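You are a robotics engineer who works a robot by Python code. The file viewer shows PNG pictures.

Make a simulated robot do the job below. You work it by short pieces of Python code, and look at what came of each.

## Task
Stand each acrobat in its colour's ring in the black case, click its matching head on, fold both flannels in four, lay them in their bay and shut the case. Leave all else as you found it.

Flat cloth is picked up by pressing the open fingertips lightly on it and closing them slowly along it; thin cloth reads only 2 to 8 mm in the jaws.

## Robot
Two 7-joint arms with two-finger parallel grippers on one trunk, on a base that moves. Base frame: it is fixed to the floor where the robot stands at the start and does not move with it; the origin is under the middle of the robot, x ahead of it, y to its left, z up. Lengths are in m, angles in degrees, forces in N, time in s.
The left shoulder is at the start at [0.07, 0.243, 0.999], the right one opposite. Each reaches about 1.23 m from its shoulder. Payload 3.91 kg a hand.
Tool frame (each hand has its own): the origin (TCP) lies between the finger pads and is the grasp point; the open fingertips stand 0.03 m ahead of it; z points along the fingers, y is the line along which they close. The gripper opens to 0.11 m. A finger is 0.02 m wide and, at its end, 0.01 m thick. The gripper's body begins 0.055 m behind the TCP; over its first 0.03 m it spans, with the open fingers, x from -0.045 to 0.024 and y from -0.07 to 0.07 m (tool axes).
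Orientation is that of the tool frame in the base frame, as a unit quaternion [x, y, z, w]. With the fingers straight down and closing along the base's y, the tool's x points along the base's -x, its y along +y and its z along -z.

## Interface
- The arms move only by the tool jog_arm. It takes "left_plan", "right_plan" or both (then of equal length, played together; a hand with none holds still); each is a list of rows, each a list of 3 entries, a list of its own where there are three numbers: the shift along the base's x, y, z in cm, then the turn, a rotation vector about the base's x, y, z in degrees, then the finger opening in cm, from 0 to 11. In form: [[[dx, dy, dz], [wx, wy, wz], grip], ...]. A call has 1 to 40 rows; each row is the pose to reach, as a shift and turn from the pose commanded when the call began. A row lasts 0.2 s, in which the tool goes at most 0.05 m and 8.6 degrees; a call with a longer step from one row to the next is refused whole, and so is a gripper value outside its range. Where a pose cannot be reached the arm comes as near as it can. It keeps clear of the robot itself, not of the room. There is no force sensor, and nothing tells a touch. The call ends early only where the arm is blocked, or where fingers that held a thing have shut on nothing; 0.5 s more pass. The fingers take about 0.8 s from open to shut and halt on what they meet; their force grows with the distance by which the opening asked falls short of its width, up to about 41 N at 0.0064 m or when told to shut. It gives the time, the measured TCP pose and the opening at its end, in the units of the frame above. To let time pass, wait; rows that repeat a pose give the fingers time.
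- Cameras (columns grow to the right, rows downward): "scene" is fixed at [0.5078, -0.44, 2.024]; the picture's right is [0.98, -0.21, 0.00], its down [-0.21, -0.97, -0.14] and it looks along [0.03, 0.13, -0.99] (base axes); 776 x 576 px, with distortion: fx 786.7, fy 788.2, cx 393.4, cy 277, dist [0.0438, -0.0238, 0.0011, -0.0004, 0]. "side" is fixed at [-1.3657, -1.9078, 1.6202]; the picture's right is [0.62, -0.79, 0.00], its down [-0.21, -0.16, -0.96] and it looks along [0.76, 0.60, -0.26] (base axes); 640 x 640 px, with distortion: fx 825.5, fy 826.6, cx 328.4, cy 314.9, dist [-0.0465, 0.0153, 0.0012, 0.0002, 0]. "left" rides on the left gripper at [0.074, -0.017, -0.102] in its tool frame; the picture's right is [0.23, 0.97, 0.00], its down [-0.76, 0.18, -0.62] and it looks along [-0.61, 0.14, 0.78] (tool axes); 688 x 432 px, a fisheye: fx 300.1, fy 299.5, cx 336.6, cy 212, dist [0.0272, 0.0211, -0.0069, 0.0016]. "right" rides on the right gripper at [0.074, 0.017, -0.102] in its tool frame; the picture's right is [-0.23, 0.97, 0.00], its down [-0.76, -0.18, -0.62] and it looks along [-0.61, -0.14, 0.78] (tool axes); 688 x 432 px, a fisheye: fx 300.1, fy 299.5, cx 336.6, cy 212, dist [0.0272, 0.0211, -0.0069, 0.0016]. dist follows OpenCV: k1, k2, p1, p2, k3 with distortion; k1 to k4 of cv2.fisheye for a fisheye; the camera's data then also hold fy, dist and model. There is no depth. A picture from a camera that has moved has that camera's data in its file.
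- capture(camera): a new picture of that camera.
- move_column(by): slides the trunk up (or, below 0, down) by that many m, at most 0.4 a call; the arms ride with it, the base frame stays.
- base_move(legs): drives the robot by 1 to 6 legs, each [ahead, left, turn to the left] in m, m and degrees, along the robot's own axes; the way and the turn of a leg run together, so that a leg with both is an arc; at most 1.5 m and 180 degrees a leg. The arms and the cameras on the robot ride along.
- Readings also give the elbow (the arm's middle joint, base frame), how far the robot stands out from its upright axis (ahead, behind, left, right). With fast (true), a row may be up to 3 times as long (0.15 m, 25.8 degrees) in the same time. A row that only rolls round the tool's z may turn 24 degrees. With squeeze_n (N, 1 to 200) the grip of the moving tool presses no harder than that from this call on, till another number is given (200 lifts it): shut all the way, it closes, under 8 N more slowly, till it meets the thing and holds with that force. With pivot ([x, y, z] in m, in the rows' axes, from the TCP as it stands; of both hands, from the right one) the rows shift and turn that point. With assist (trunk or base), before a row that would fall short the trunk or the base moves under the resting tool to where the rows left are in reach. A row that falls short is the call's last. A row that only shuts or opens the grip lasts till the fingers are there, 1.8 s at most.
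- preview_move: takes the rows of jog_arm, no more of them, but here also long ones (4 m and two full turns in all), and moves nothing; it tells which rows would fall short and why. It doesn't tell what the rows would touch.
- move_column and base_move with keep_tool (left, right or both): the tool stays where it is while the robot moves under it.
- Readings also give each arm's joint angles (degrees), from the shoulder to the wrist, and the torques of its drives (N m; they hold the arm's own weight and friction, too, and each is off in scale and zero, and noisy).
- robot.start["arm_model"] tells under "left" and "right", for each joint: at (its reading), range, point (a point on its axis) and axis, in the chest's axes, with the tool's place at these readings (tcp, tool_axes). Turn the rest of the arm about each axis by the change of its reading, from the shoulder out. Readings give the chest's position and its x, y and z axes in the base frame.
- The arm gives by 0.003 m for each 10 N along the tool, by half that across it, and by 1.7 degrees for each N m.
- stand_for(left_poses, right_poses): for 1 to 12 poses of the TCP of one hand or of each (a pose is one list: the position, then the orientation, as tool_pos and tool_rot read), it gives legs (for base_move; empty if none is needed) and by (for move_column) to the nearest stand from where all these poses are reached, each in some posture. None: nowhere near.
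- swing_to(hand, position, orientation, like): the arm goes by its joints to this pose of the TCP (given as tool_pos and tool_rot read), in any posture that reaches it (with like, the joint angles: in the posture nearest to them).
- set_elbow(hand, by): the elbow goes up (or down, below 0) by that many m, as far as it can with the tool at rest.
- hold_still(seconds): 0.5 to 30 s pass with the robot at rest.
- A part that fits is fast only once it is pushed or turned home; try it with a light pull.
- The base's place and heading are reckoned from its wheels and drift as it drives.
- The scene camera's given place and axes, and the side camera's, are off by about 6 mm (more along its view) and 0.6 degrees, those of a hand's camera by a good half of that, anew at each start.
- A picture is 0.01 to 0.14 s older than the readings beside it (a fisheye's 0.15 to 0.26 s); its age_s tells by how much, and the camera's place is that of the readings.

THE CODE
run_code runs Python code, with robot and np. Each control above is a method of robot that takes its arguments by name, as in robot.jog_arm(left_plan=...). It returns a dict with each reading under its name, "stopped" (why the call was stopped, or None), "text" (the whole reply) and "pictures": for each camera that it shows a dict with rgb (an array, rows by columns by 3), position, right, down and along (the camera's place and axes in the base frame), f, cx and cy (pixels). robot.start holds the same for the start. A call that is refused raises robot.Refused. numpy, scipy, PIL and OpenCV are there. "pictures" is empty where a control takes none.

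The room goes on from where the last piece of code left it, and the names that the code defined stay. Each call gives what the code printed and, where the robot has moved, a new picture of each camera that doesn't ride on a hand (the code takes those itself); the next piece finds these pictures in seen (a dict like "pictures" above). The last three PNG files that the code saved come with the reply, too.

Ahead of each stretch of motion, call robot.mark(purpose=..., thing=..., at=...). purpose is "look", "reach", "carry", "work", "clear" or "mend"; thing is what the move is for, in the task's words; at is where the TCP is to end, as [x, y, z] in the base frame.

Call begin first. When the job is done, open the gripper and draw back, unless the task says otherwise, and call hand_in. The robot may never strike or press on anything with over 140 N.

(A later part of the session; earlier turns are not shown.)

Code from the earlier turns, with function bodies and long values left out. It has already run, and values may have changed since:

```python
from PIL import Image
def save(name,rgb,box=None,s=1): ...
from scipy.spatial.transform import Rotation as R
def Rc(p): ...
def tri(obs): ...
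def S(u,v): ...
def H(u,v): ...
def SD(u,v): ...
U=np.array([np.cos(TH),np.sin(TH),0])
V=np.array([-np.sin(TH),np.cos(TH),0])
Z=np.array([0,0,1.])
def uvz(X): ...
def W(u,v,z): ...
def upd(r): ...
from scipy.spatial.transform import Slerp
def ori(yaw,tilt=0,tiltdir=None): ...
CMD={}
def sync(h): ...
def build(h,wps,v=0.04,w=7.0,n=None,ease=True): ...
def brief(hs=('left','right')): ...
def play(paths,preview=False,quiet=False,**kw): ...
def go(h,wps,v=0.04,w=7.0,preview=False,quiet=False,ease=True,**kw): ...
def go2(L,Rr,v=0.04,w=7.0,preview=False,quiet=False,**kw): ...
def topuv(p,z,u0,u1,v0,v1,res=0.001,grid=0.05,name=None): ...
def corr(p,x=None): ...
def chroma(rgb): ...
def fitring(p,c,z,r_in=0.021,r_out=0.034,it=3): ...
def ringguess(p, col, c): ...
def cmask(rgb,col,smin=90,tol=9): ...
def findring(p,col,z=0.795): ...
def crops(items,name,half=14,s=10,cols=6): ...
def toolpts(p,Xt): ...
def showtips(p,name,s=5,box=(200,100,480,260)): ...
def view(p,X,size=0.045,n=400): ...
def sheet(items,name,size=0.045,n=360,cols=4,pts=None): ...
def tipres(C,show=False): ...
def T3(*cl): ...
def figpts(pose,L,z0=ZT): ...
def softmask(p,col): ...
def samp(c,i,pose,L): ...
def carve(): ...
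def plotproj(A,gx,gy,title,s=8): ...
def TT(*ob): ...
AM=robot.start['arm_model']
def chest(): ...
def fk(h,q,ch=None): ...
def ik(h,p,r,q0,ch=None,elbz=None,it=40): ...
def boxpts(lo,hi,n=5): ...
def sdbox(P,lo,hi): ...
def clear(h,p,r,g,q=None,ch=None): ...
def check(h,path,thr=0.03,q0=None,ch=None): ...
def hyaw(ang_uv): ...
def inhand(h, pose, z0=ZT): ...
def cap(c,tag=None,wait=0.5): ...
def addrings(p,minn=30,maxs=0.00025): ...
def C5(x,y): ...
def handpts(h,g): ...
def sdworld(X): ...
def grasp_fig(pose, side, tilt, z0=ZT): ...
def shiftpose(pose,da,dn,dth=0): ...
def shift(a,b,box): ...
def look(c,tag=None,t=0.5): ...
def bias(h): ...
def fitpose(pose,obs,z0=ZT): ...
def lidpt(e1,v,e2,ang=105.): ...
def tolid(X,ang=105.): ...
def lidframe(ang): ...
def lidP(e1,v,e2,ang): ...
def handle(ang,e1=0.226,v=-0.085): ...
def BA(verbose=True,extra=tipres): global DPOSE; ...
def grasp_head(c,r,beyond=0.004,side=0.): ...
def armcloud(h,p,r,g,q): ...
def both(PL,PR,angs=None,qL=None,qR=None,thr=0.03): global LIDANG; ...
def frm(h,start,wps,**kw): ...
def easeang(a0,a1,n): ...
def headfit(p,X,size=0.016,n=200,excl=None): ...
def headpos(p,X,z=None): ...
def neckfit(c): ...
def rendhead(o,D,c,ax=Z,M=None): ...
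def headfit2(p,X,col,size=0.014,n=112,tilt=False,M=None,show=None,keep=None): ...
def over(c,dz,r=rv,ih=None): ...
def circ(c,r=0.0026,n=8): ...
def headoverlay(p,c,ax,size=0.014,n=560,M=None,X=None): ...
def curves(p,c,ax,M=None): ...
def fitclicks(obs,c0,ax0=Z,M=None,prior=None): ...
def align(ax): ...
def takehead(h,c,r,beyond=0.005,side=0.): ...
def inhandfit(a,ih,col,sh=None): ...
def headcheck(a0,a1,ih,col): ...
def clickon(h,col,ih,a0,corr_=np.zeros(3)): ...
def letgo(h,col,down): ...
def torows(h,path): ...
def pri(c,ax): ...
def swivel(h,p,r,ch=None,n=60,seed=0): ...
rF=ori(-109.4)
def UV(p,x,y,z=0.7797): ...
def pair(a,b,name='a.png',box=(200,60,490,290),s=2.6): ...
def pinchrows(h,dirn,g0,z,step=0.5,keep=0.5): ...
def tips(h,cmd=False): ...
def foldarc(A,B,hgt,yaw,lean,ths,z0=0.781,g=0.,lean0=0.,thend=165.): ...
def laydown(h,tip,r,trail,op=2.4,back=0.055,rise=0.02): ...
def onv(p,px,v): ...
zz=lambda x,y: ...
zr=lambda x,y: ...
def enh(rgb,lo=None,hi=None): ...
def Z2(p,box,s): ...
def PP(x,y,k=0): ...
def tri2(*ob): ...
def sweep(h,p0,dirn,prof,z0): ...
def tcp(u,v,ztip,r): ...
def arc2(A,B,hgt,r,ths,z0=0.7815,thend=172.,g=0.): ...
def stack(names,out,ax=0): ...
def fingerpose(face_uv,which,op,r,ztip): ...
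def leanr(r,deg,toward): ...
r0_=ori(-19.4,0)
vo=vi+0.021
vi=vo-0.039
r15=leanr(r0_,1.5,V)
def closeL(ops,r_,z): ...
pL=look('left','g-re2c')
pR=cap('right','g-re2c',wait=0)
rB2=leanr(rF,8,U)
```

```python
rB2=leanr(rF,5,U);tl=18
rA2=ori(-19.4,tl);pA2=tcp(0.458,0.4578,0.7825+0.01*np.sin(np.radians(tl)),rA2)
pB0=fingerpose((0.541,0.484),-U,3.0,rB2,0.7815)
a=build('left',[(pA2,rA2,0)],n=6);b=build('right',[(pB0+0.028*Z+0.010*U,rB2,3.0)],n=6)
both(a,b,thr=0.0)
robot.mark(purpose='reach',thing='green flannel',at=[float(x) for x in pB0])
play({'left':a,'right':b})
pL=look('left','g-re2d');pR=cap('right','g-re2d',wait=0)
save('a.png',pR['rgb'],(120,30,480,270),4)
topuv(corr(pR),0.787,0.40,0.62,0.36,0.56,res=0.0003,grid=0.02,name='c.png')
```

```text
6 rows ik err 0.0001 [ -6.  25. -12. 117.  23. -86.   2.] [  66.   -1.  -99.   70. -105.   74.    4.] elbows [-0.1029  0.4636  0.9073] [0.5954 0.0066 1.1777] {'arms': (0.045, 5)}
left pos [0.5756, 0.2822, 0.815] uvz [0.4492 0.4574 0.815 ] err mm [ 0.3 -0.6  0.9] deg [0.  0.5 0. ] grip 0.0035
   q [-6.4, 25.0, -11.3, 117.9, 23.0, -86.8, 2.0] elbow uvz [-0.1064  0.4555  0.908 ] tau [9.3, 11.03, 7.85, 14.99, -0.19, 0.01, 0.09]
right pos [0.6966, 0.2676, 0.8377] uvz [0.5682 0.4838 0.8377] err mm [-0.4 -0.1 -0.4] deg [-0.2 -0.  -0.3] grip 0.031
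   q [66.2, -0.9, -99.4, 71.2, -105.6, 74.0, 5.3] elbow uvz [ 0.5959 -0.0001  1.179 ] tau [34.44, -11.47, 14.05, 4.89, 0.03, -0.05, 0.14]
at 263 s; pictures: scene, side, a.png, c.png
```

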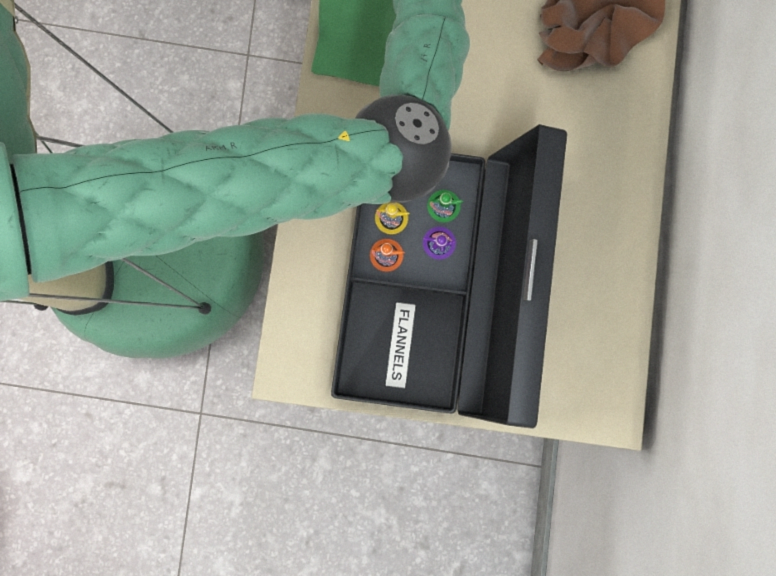

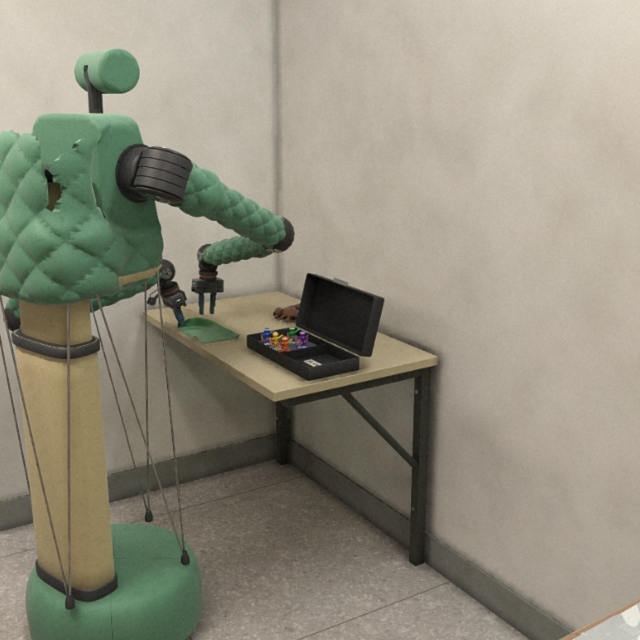

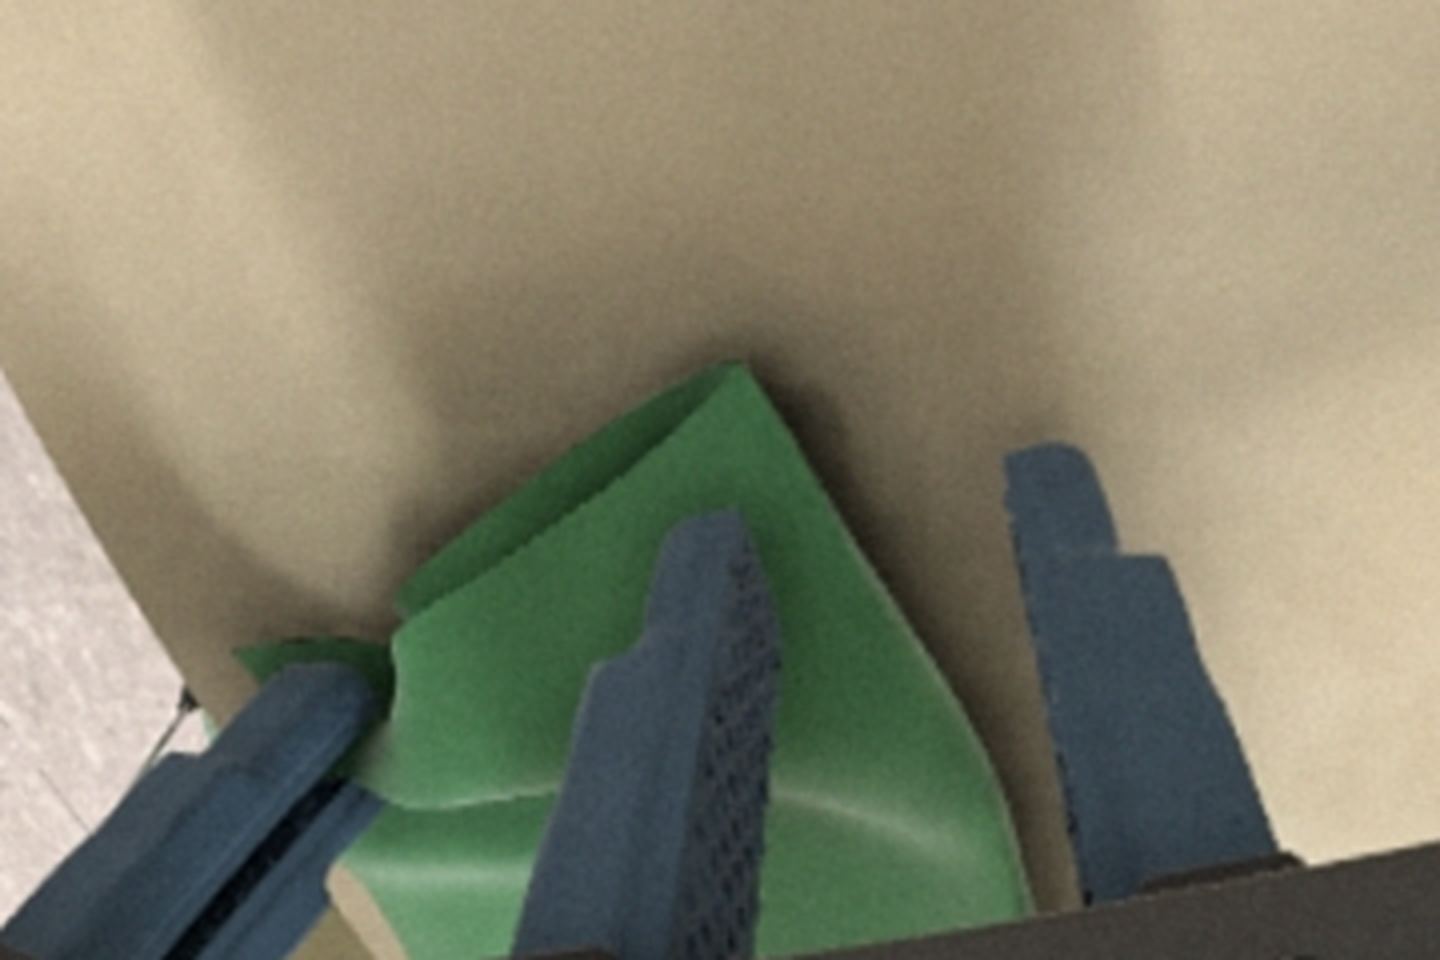

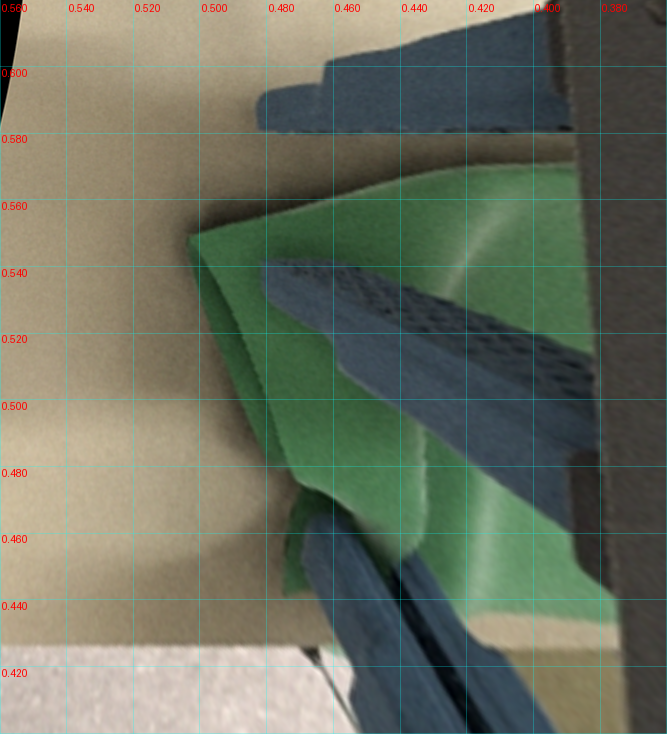

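```python
pB0=fingerpose((0.533,0.481),-U,3.1,rB2,0.7802)
b=build('right',[(pB0+0.012*Z,rB2,3.1,0.012),(pB0,rB2,3.1,0.005)])
b2=[(pB0-U*(3.1-g)/100*0.12,rB2,g) for g in(3.1,2.6,2.1,1.6,1.1,0.55,0,0)]
both([tuple(CMD['left'])],b+b2,thr=0.0)
play({'right':b});play({'right':b2})
pL=look('left','g-re2e');pR=cap('right','g-re2e',wait=0)
save('a.png',pR['rgb'],(120,30,480,270),4);save('b.png',pL['rgb'],None,2)
```

```text
14 rows ik err 0.0001 [ -6.  25. -12. 117.  23. -86.   2.] [  64.   -1. -101.   70. -107.   72.    5.] elbows [-0.1025  0.4597  0.9046] [0.5855 0.0081 1.1609] {'r:fing/table': (-0.001, 7), 'arms': (0.021, 13)}
right pos [0.6788, 0.2706, 0.8116] uvz [0.5504 0.4807 0.8116] err mm [-0.7 -0.1  2.9] deg [-0.3 -0.1 -0.4] grip 0.0309
   q [64.5, -1.4, -100.6, 70.9, -107.1, 72.6, 6.3] elbow uvz [0.5867 0.002  1.164 ] tau [31.09, -11.12, 10.99, 3.93, -0.09, -0.29, 0.14]
right pos [0.6761, 0.2721, 0.8114] uvz [0.5473 0.4812 0.8114] err mm [0.1 0.2 2.7] deg [-0.   0.3 -0.3] grip 0.005
   q [64.4, -1.4, -100.5, 71.0, -106.9, 72.6, 6.2] elbow uvz [0.5867 0.002  1.163 ] tau [29.87, -11.36, 10.56, 4.9, -0.08, -0.18, 0.15]
at 272 s; pictures: scene, side, a.png, b.png
```

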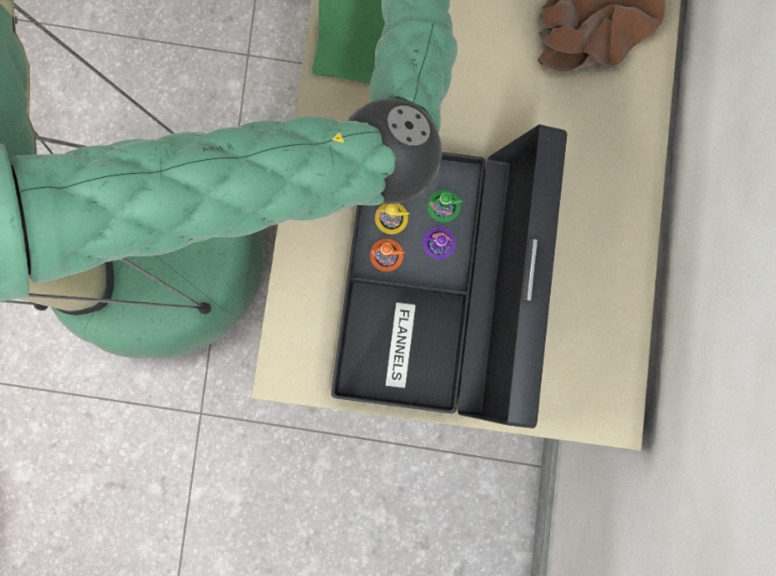

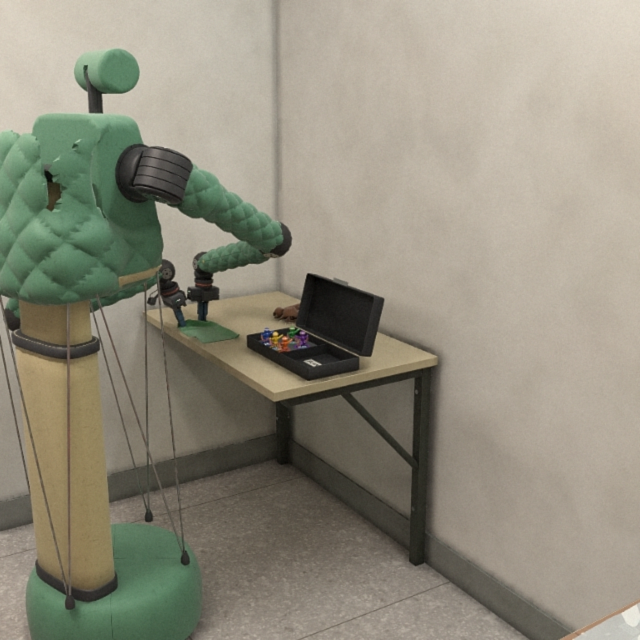

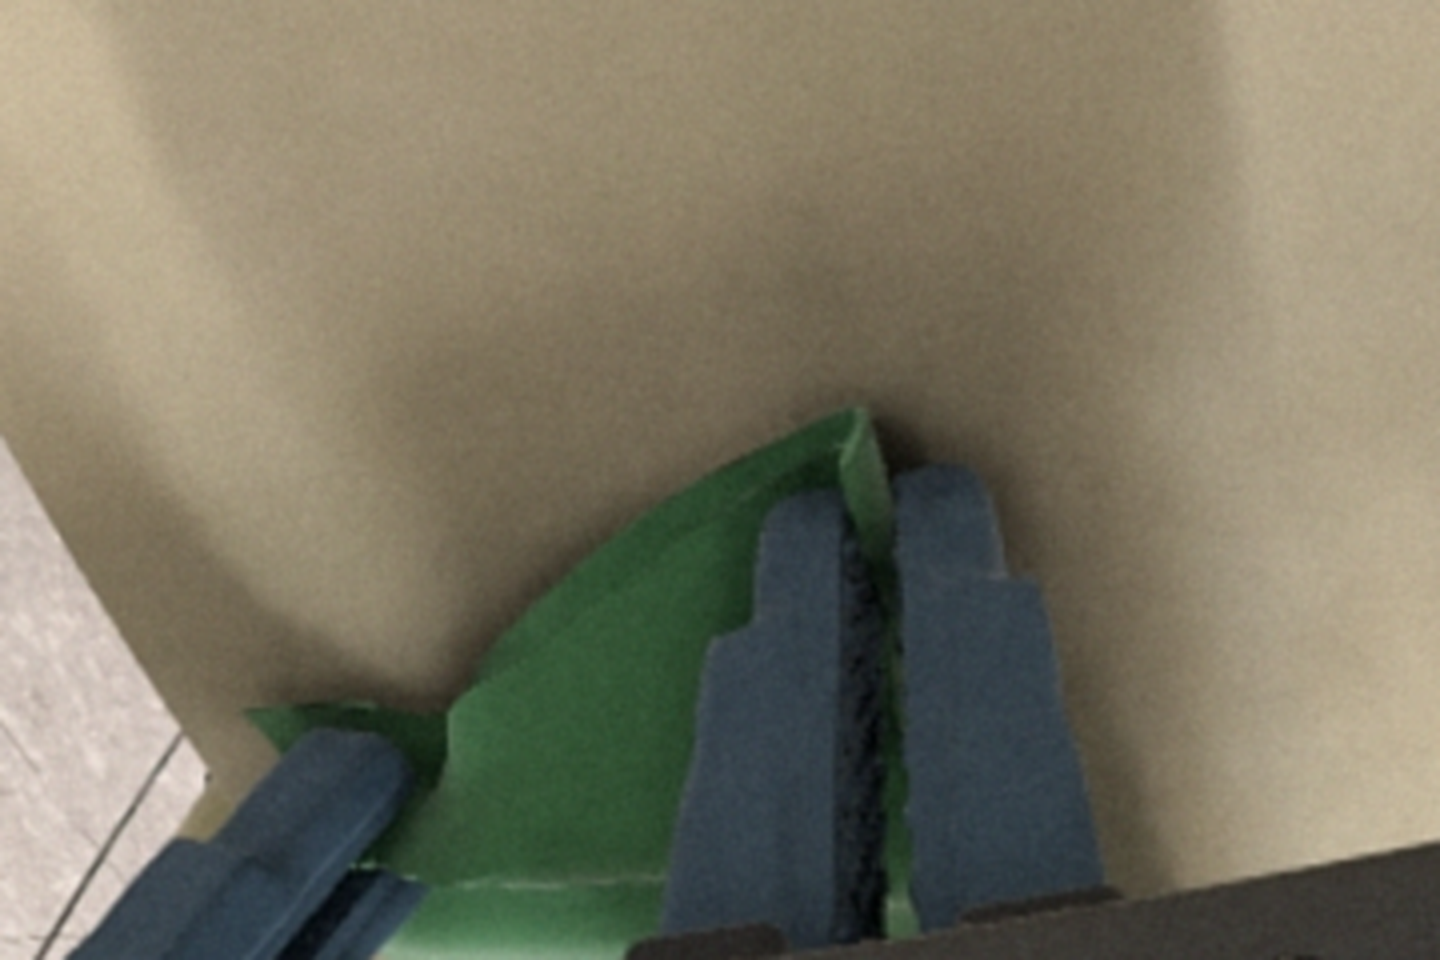

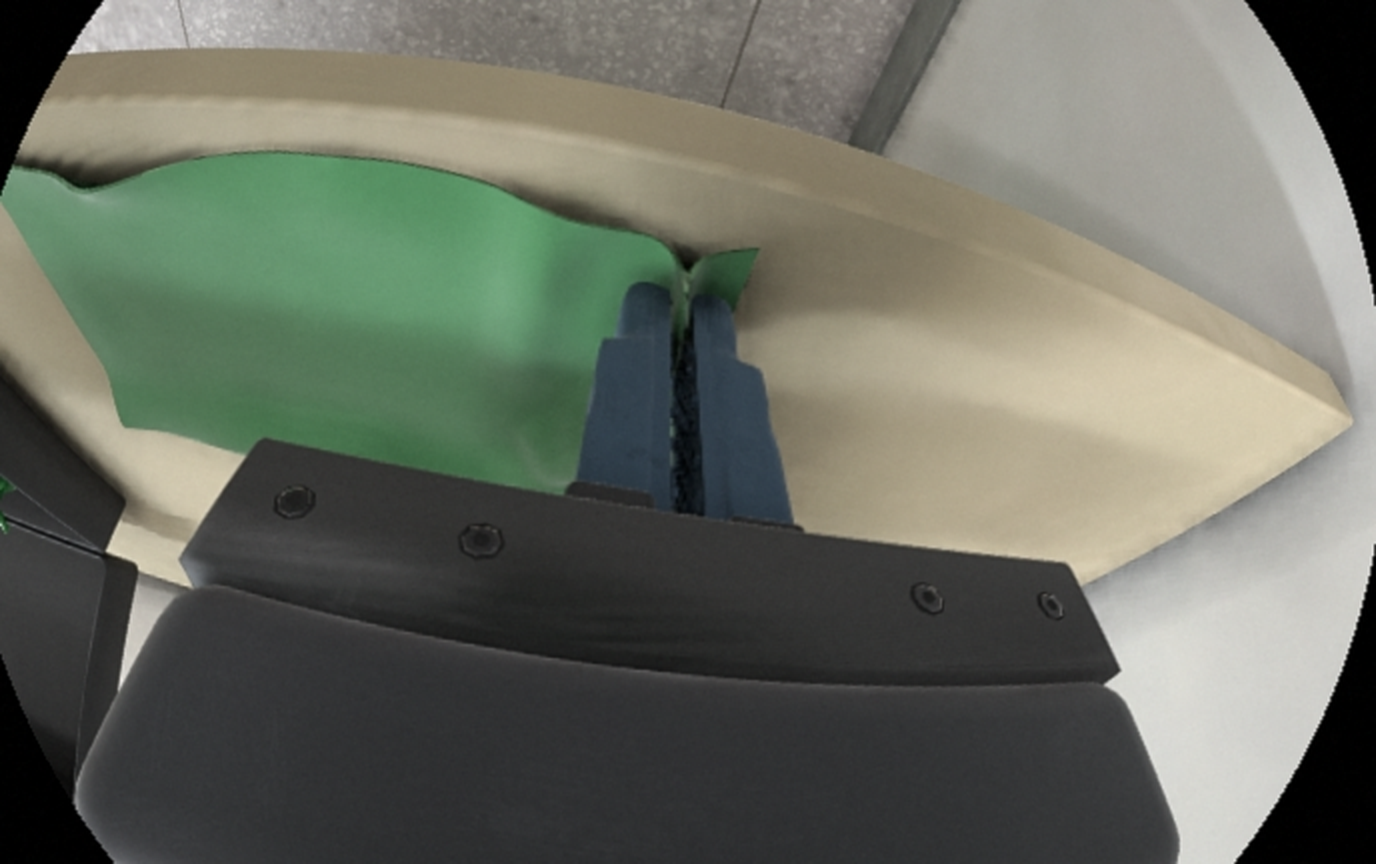

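```python
_sdw0=sdworld
def sdworld(X):
    d=_sdw0(X);P=uvz(X);c=np.array([0.635,0.0,0.82]);hh=np.array([0.075,0.10,0.036]);q=np.abs(P-c)-hh
    d['figs']=np.linalg.norm(np.maximum(q,0),axis=1)+np.minimum(q.max(1),0);return d
def arc3(h,B,hgt,rEnd,ths,thend=170.,z0=None,start=None,zb=0.785):
    p0,r0=(CMD[h][0],CMD[h][1]) if start is None else start
    A=uvz(p0+r0.apply([0,0,0.03]));sl=Slerp([0,1],R.concatenate([r0,rEnd]));out=[]
    for th in ths:
        s=(1-np.cos(np.radians(th)))/(1-np.cos(np.radians(thend)));q=A[:2]+(np.array(B)-A[:2])*s;r=sl(min(1,th/thend))
        out.append((tcp(q[0],q[1],A[2]+(zb-A[2])*min(1,th/60)+hgt*np.sin(np.radians(th)),r),r,0.))
    return out
rLe=leanr(ori(-19.4,10),-12,V);rRe=leanr(leanr(rF,12,U),-45,V)
print(np.round(uvz(rLe.apply([0,0,1])),2),np.round(uvz(rRe.apply([0,0,1])),2))
ST={h:(CMD[h][0].copy(),CMD[h][1]) for h in CMD}
ths=easeang(0,148,15)
FL=arc3('left',(0.456,0.279),0.078,rLe,ths);FR=arc3('right',(0.551,0.256),0.092,rRe,ths)
qL,qR=both(FL,FR,thr=0.04)
FL2=arc3('left',(0.456,0.279),0.078,rLe,[160,170]);FR2=arc3('right',(0.551,0.256),0.092,rRe,[160,170]);both(FL2,FR2,qL=qL,qR=qR,thr=0.04)
print([round(float(np.linalg.norm(a[0]+a[1].apply([0,0,.03])-b[0]-b[1].apply([0,0,.03]))),3) for a,b in zip(FL+FL2,FR+FR2)])
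play({'left':FL+FL2,'right':FR+FR2},preview=True)
```

```text
[ 0.17  0.2  -0.96] [-0.21  0.69 -0.69]
15 rows ik err 0.0001 [  -1.   17.  -31.  123.    1. -105.   13.] [  55.   36.  -93.  106. -110.   37.   -8.] elbows [-0.0372  0.3968  0.877 ] [ 0.5982 -0.3447  1.1438] {'l:fing/table': (0.01, 0), 'r:fing/table': (0.006, 0), 'arms': (0.02, 2)}
2 rows ik err 0.0002 [  -1.   16.  -33.  120.   -1. -104.   14.] [  52.   38.  -94.  103. -104.   29.  -19.] elbows [-0.0387  0.3893  0.8752] [ 0.5813 -0.3651  1.1278] {'l:fing/table': (0.017, 1), 'r:fing/table': (0.014, 1), 'r:body/case': (0.038, 1), 'r:body/figs': (0.028, 1), 'r:flange/figs': (0.029, 1), 'arms': (0.027, 0)}
[0.09, 0.09, 0.09, 0.09, 0.09, 0.09, 0.091, 0.091, 0.092, 0.093, 0.094, 0.095, 0.096, 0.097, 0.097, 0.097, 0.098]
every row is in reach
at 272 s; pictures: scene, side
```

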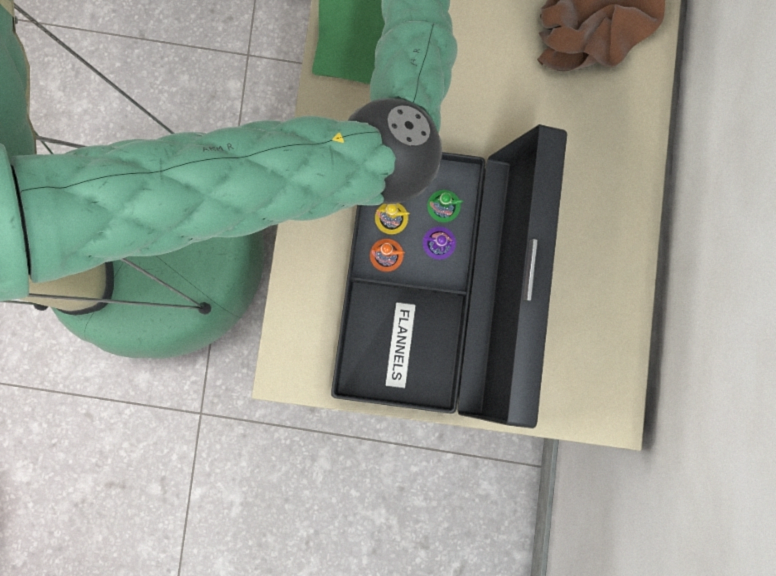

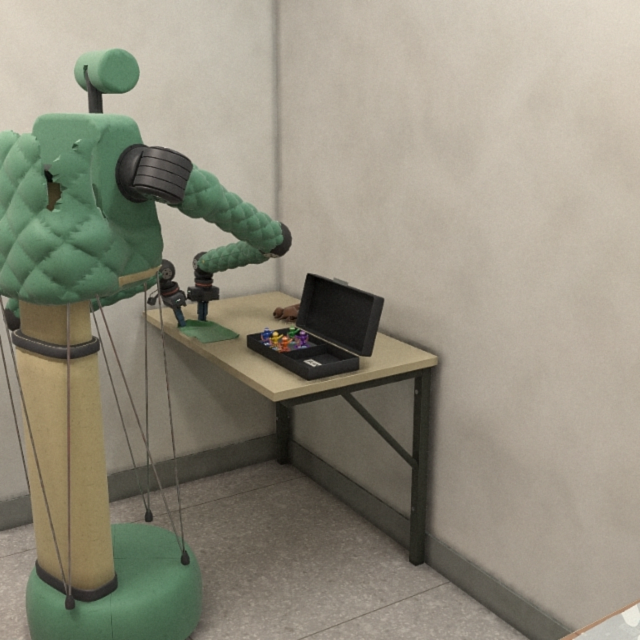

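```python
robot.mark(purpose='work',thing='green flannel',at=[float(x) for x in FR2[-1][0]])
play({'left':FL,'right':FR})
pL=look('left','g-fold2');pR=cap('right','g-fold2',wait=0)
save('l.png',pL['rgb'],None,2);save('r.png',pR['rgb'],None,2)
```

```text
left pos [0.5202, 0.1174, 0.8555] uvz [0.4517 0.2835 0.8555] err mm [ 0.4 -2.7  0.2] deg [-0.1  0.1  0.1] grip 0.0035
   q [-1.1, 17.5, -31.0, 123.9, 1.7, -105.1, 13.9] elbow uvz [-0.0418  0.3956  0.881 ] tau [10.34, 0.97, 5.82, 16.47, -0.44, -0.35, 0.14]
right pos [0.608, 0.052, 0.8567] uvz [0.5562 0.251  0.8567] err mm [-0.8 -1.8  0.1] deg [ 0.1  0.5 -0.2] grip 0.0022
   q [55.4, 35.8, -92.9, 106.6, -111.1, 37.8, -6.7] elbow uvz [ 0.5983 -0.3502  1.14  ] tau [28.23, 7.18, 13.85, 7.94, -0.46, -0.45, 0.1]
at 276 s; pictures: scene, side, l.png, r.png
```

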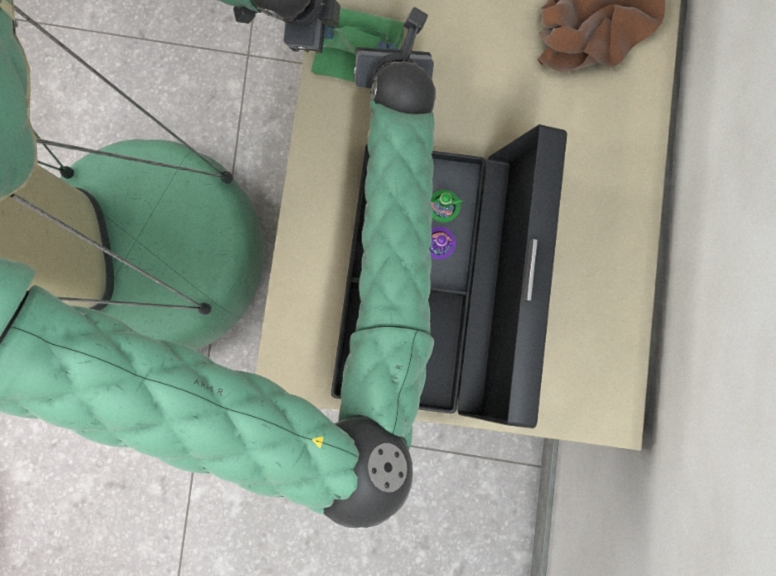

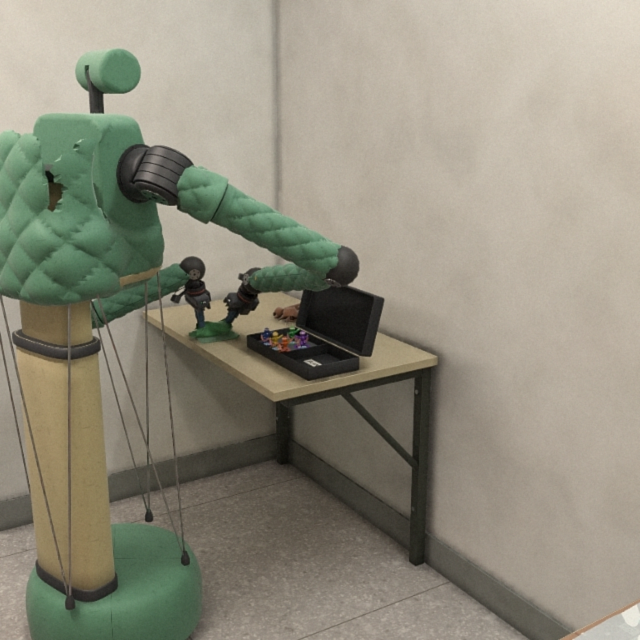

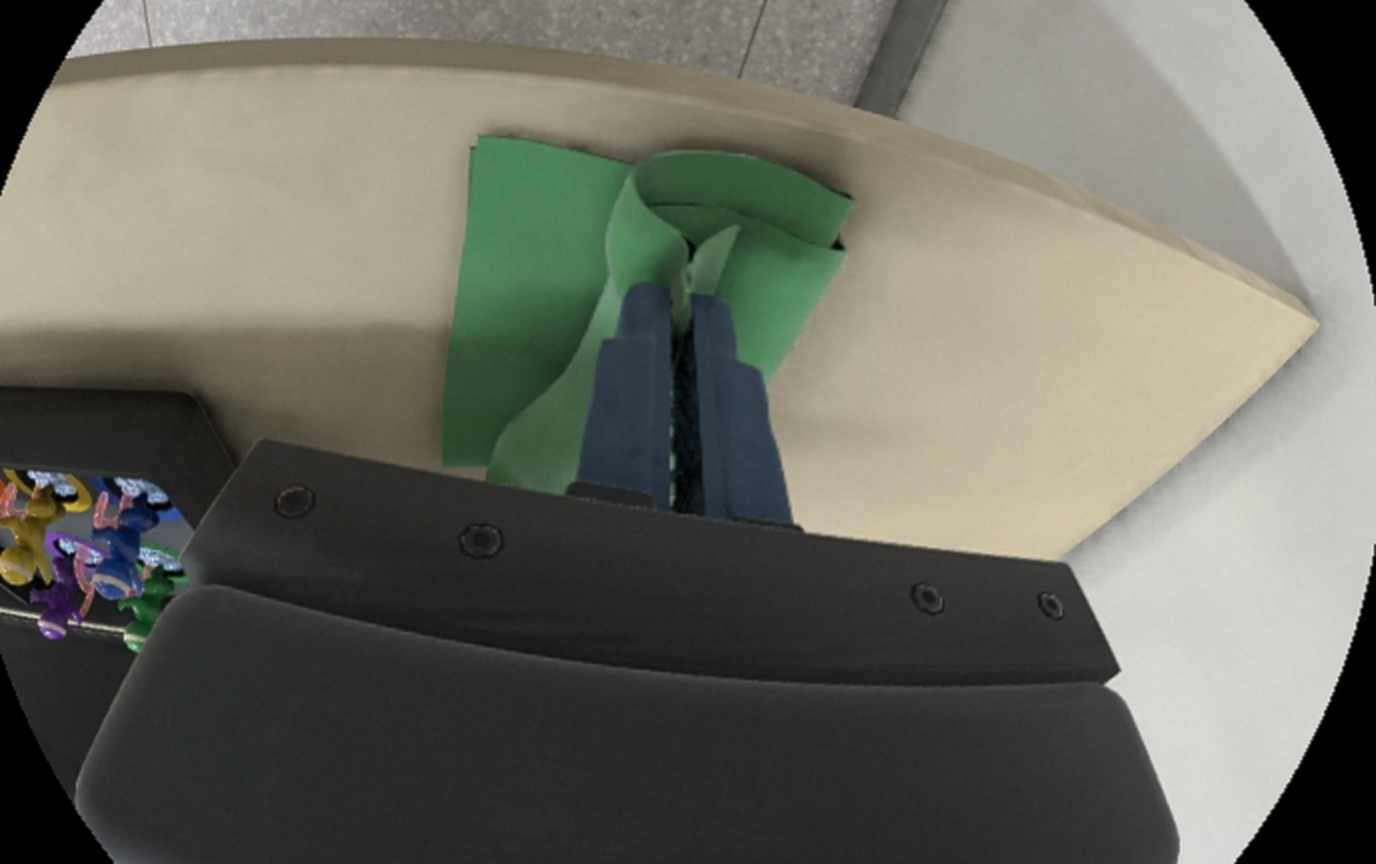

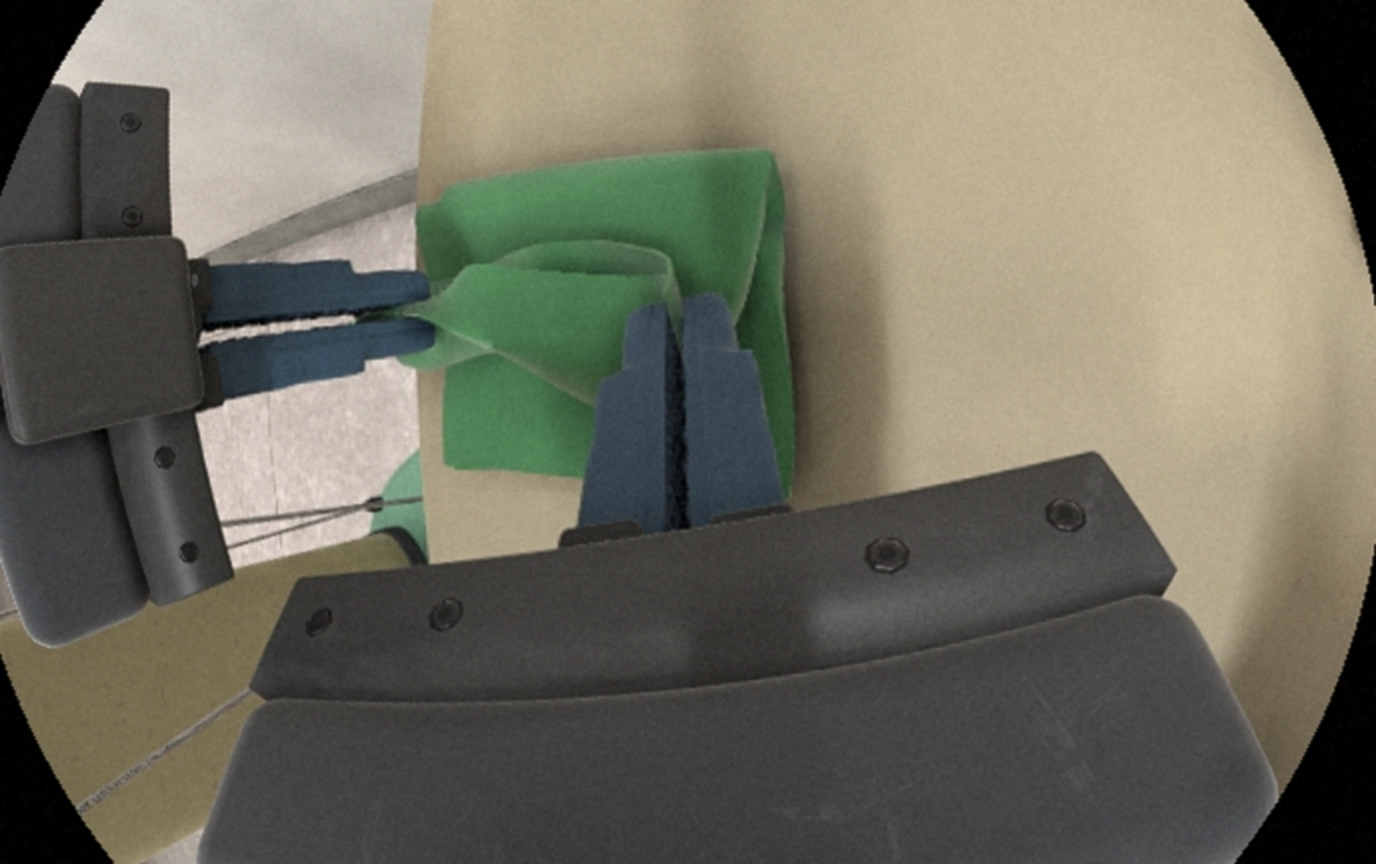

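```python
print('L: corner',UV(pL,480,135,0.782),'far corner',UV(pL,443,465,0.787),'crease',UV(pL,853,198,0.787),UV(pL,846,250,0.79),UV(pL,770,380,0.79))
print('R: corner',UV(pR,445,465,0.782),'crease f',UV(pR,447,187,0.79),UV(pR,418,208,0.787),'crease b',UV(pR,770,151,0.792),'back end',UV(pR,792,495,0.787))
def tri3(*ob): return tri2(*[(p,H(x,y)) for p,x,y in ob])
print(tri3((pL,480,135),(pR,445,465)),tri3((pL,846,250),(pR,447,187)),tri3((pL,853,198),(pR,418,208)))
print(uvz(tips('left')),uvz(tips('right')))
save('a.png',pL['rgb'],(210,50,450,260),5);save('b.png',pR['rgb'],(180,60,420,270),5)
```

```text
L: corner [0.4322 0.2363 0.782 ] far corner [0.5788 0.2209 0.787 ] crease [0.4325 0.3462 0.787 ] [0.4498 0.3503 0.79  ] [0.5121 0.346  0.79  ]
R: corner [0.4319 0.2342 0.782 ] crease f [0.4423 0.3481 0.79  ] [0.4242 0.344  0.787 ] crease b [0.5725 0.3336 0.792 ] back end [0.5706 0.2207 0.787 ]
(array([0.4321, 0.2352, 0.7821]), np.float64(1.9)) (array([0.4464, 0.3459, 0.7955]), np.float64(1.0)) (array([0.4294, 0.3415, 0.7934]), np.float64(1.0))
[0.4574 0.2887 0.8265] [0.5502 0.2694 0.8339]
at 276 s; pictures: a.png, b.png
```

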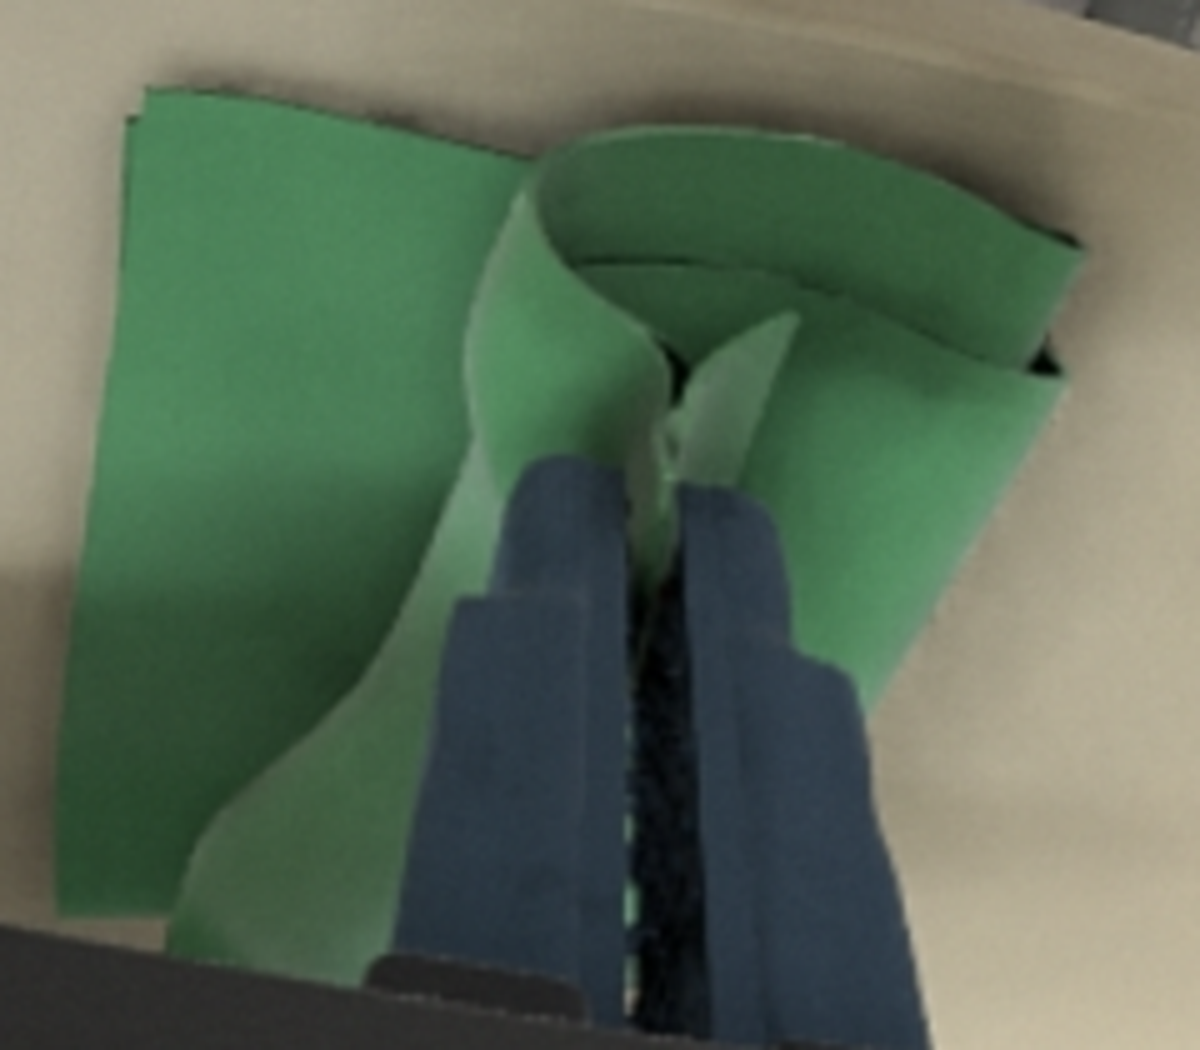

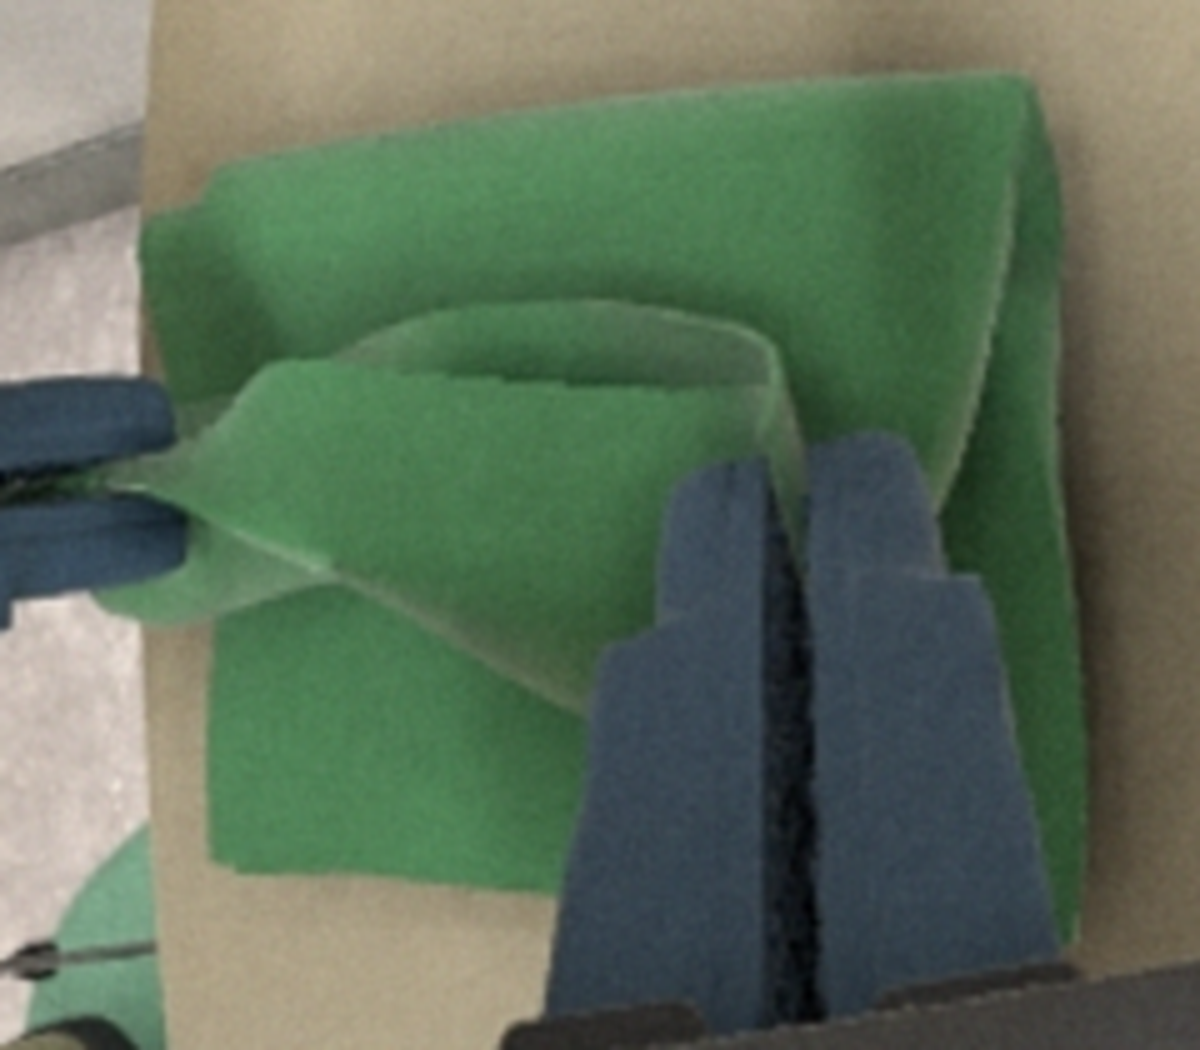

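```python
def rollori(phi,e):
    ph,e=np.radians(phi),np.radians(e);x=np.cos(ph)*V+np.sin(ph)*Z;n=-np.sin(ph)*V+np.cos(ph)*Z;z=-U*np.cos(e)-n*np.sin(e)
    return R.from_matrix(np.stack([x,np.cross(z,x),z],1))
print(np.degrees((rollori(39,79)*CMD['right'][1].inv()).magnitude()))
def lo(lean,tl=8): return leanr(ori(-19.4,tl),-lean,V)
kR=[(0.551,0.32,0.882,42,68),(0.553,0.38,0.895,46,50),(0.555,0.437,0.875,48,32)]
kL=[(0.457,0.33,0.868,8),(0.457,0.382,0.882,3),(0.457,0.422,0.864,0)]
b=build('right',[(tcp(u,v,z,rollori(ph,e)),rollori(ph,e),0) for u,v,z,ph,e in kR],v=0.02,w=6)
a=build('left',[(tcp(u,v,z,lo(l)),lo(l),0) for u,v,z,l in kL],v=0.02,n=len(b))
qL,qR=both(a,b,thr=0.04)
def fwd(ths,cL=0.366,cR=0.356,RL=0.090,RR=0.120):
    A=[];B=[]
    for th in ths:
        t=np.radians(th);ph=48+(th-48)*(165-48)/(172-48);e=np.interp(th,[48,90,135,172],[32,8,-22,-36]);r=rollori(ph,e)
        B.append((tcp(0.555,cR+RR*np.cos(t),0.786+RR*0.95*np.sin(t),r),r,0.))
        r=lo(np.interp(th,[48,172],[0,35]));A.append((tcp(0.456,cL+RL*np.cos(t),0.786+RL*0.95*np.sin(t),r),r,0.))
    return A,B
a2,b2=fwd(easeang(48,172,20))
for k in range(0,20,3):
    qL,qR=both(a2[k:k+3],b2[k:k+3],qL=qL,qR=qR,thr=0.035)
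play({'left':a+a2,'right':b+b2},preview=True);print(len(a))
```

```text
0.38126684310627185
11 rows ik err 0.0002 [   0.   22.  -13.  122.   23. -108.    5.] [ 54.   9. -80.  62. -52.  77. -62.] elbows [-0.0378  0.4475  0.8957] [ 0.578  -0.1027  1.0894] {'arms': (0.028, 0)}
3 rows ik err 0.0002 [   1.   22.  -16.  123.   18. -108.    6.] [ 51.   9. -76.  60. -47.  86. -77.] elbows [-0.0372  0.446   0.8951] [ 0.5638 -0.1067  1.0696] {'arms': (0.081, 2)}
3 rows ik err 0.0000 [   2.   21.  -22.  125.   10. -111.    9.] [ 49.   8. -73.  55. -44. 101. -96.] elbows [-0.0256  0.4405  0.8927] [ 0.5512 -0.0989  1.0568] {'arms': (0.081, 2)}
3 rows ik err 0.0000 [   3.   20.  -29.  125.    2. -113.   11.] [  49.    6.  -72.   52.  -47.  115. -118.] elbows [-0.0147  0.4323  0.8896] [ 0.5474 -0.0848  1.0568] {'arms': (0.081, 0)}
3 rows ik err 0.0016 [   4.   19.  -35.  124.   -6. -114.   13.] [  58.    7.  -92.   54.  -43.  115. -148.] elbows [-0.0057  0.4231  0.8866] [ 0.5916 -0.0819  1.1167] {'arms': (0.08, 2)}
3 rows ik err 0.0000 [   4.   18.  -41.  121.  -13. -114.   15.] [  58.   11.  -92.   61.  -56.  111. -169.] elbows [0.0006 0.415  0.8842] [ 0.6014 -0.113   1.1207] {'r:body/table': (0.033, 2), 'arms': (0.078, 2)}
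3 rows ik err 0.0399 [   5.   18.  -46.  117.  -19. -113.   17.] [  43.   13.  -65.   68.  -86.  115. -172.] elbows [0.0046 0.4097 0.8827] [ 0.5295 -0.1592  1.0212] {'l:fing/table': (0.024, 2), 'r:fing/table': (0.027, 2), 'r:body/table': (0.02, 2), 'arms': (0.078, 0)}
2 rows ik err 0.0663 [   5.   18.  -47.  115.  -21. -113.   18.] [  41.   14.  -62.   71.  -90.  113. -172.] elbows [0.0059 0.4085 0.8824] [ 0.5192 -0.1742  1.0098] {'l:fing/table': (0.013, 1), 'r:fing/table': (0.013, 1), 'r:body/table': (0.015, 1), 'arms': (0.08, 1)}
right hand would fall short: row 28, 29, 30, 31 (row 28: joint 6, 7 at its end (1 is at the shoulder); short by 0.007 m and 4.0 degrees; another posture of the arm reaches the last pose; with assist the robot looks for a place from which the rows are in reach)
11
at 276 s; pictures: scene, side
```

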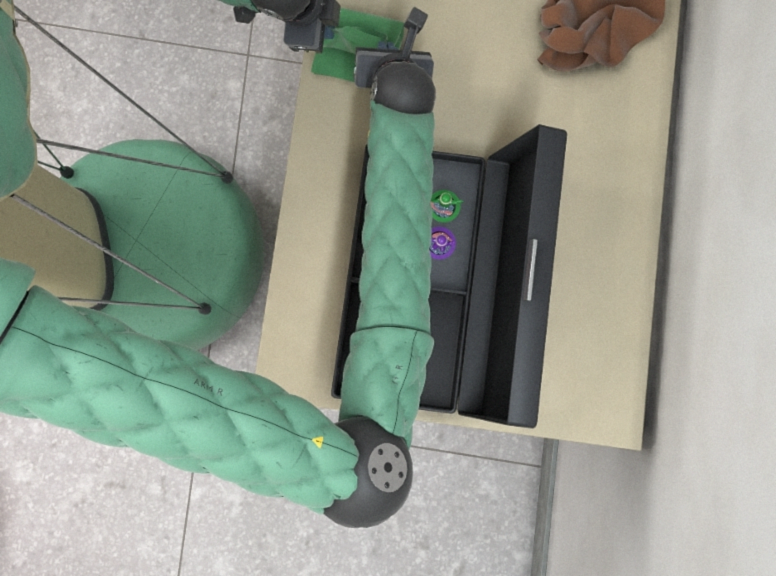

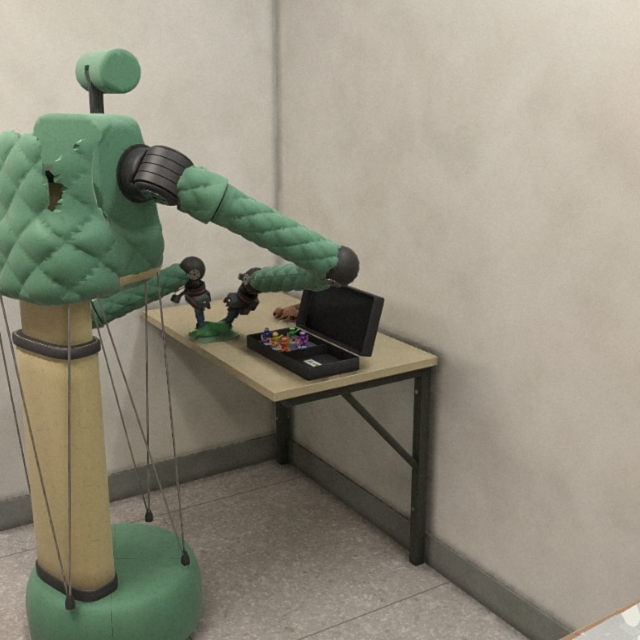

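```python
qL1,qR1=both(a,b,thr=0.0)
def ro2(phi,e,psi,pit): return R.from_rotvec(Z*np.radians(psi))*R.from_rotvec(V*np.radians(pit))*rollori(phi,e)
rg=np.array(AM['right']['range']);res=[]
for phi in(120,130,140,150):
  for e in(0,-12,-25):
    for psi in(0,-12,-24):
      for pit in(0,-12,-24):
        r=ro2(phi,e,psi,pit);p=tcp(0.555,0.243,0.808,r)
        q,er=ik('right',p,r,[55,14,-85,68,-60,105,-150],it=25)
        if er>1e-3: continue
        m=np.minimum(q-rg[:,0],rg[:,1]-q).min();cl=clear('right',p,r,1.5,q);k=min(cl,key=cl.get)
        x=uvz(r.apply([1,0,0]))
        if m>3 and cl[k]>0.011: res.append((round(float(np.degrees(np.arccos(x@np.array([0,-0.97,0.24]))))),phi,e,psi,pit,np.round(x,2).tolist(),np.round(uvz(r.apply([0,0,1])),2).tolist(),np.round(q).tolist(),k,round(cl[k],3)))
res.sort()
for x in res[:12]: print(x)
```

```text
11 rows ik err 0.0002 [   0.   22.  -13.  122.   23. -108.    5.] [ 54.   9. -80.  62. -52.  77. -62.] elbows [-0.0378  0.4475  0.8957] [ 0.578  -0.1027  1.0894] {'arms': (0.028, 0)}
(18, 150, -25, 0, -24, [-0.2, -0.87, 0.46], [-0.68, -0.21, -0.7], [56.0, 18.0, -89.0, 76.0, -79.0, 96.0, -169.0], 'fing/table', 0.016)
(23, 150, -25, -12, -12, [-0.28, -0.83, 0.49], [-0.84, -0.04, -0.55], [52.0, 19.0, -83.0, 72.0, -69.0, 95.0, -167.0], 'fing/table', 0.013)
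(27, 150, -25, -12, -24, [-0.38, -0.8, 0.46], [-0.71, -0.07, -0.7], [55.0, 21.0, -86.0, 79.0, -77.0, 90.0, -161.0], 'fing/table', 0.016)
(27, 150, -12, -12, -24, [-0.38, -0.8, 0.46], [-0.82, 0.07, -0.56], [51.0, 22.0, -82.0, 75.0, -69.0, 90.0, -165.0], 'fing/table', 0.013)
(28, 140, -25, 0, -24, [-0.26, -0.77, 0.59], [-0.7, -0.27, -0.66], [57.0, 16.0, -90.0, 73.0, -77.0, 99.0, -161.0], 'fing/table', 0.016)
(28, 140, -12, 0, -24, [-0.26, -0.77, 0.59], [-0.83, -0.13, -0.54], [54.0, 17.0, -86.0, 70.0, -70.0, 99.0, -163.0], 'fing/table', 0.014)
(35, 140, -25, -12, -24, [-0.42, -0.69, 0.59], [-0.74, -0.12, -0.66], [56.0, 19.0, -88.0, 76.0, -75.0, 93.0, -153.0], 'fing/table', 0.016)
(35, 140, -12, -12, -24, [-0.42, -0.69, 0.59], [-0.84, 0.04, -0.54], [52.0, 21.0, -83.0, 74.0, -68.0, 91.0, -156.0], 'fing/table', 0.014)
(37, 150, -25, -24, -24, [-0.54, -0.71, 0.46], [-0.71, 0.08, -0.7], [53.0, 24.0, -85.0, 82.0, -76.0, 82.0, -152.0], 'fing/table', 0.016)
(38, 130, -25, 0, -24, [-0.31, -0.64, 0.7], [-0.72, -0.32, -0.62], [58.0, 14.0, -92.0, 70.0, -75.0, 102.0, -153.0], 'fing/table', 0.017)
(38, 130, -12, 0, -24, [-0.31, -0.64, 0.7], [-0.84, -0.16, -0.52], [55.0, 16.0, -87.0, 69.0, -68.0, 100.0, -154.0], 'body/table', 0.014)
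(44, 130, -25, -12, -24, [-0.44, -0.56, 0.7], [-0.77, -0.17, -0.62], [56.0, 17.0, -89.0, 73.0, -72.0, 96.0, -145.0], 'fing/table', 0.017)
at 276 s; pictures: none, as the robot has not moved
```

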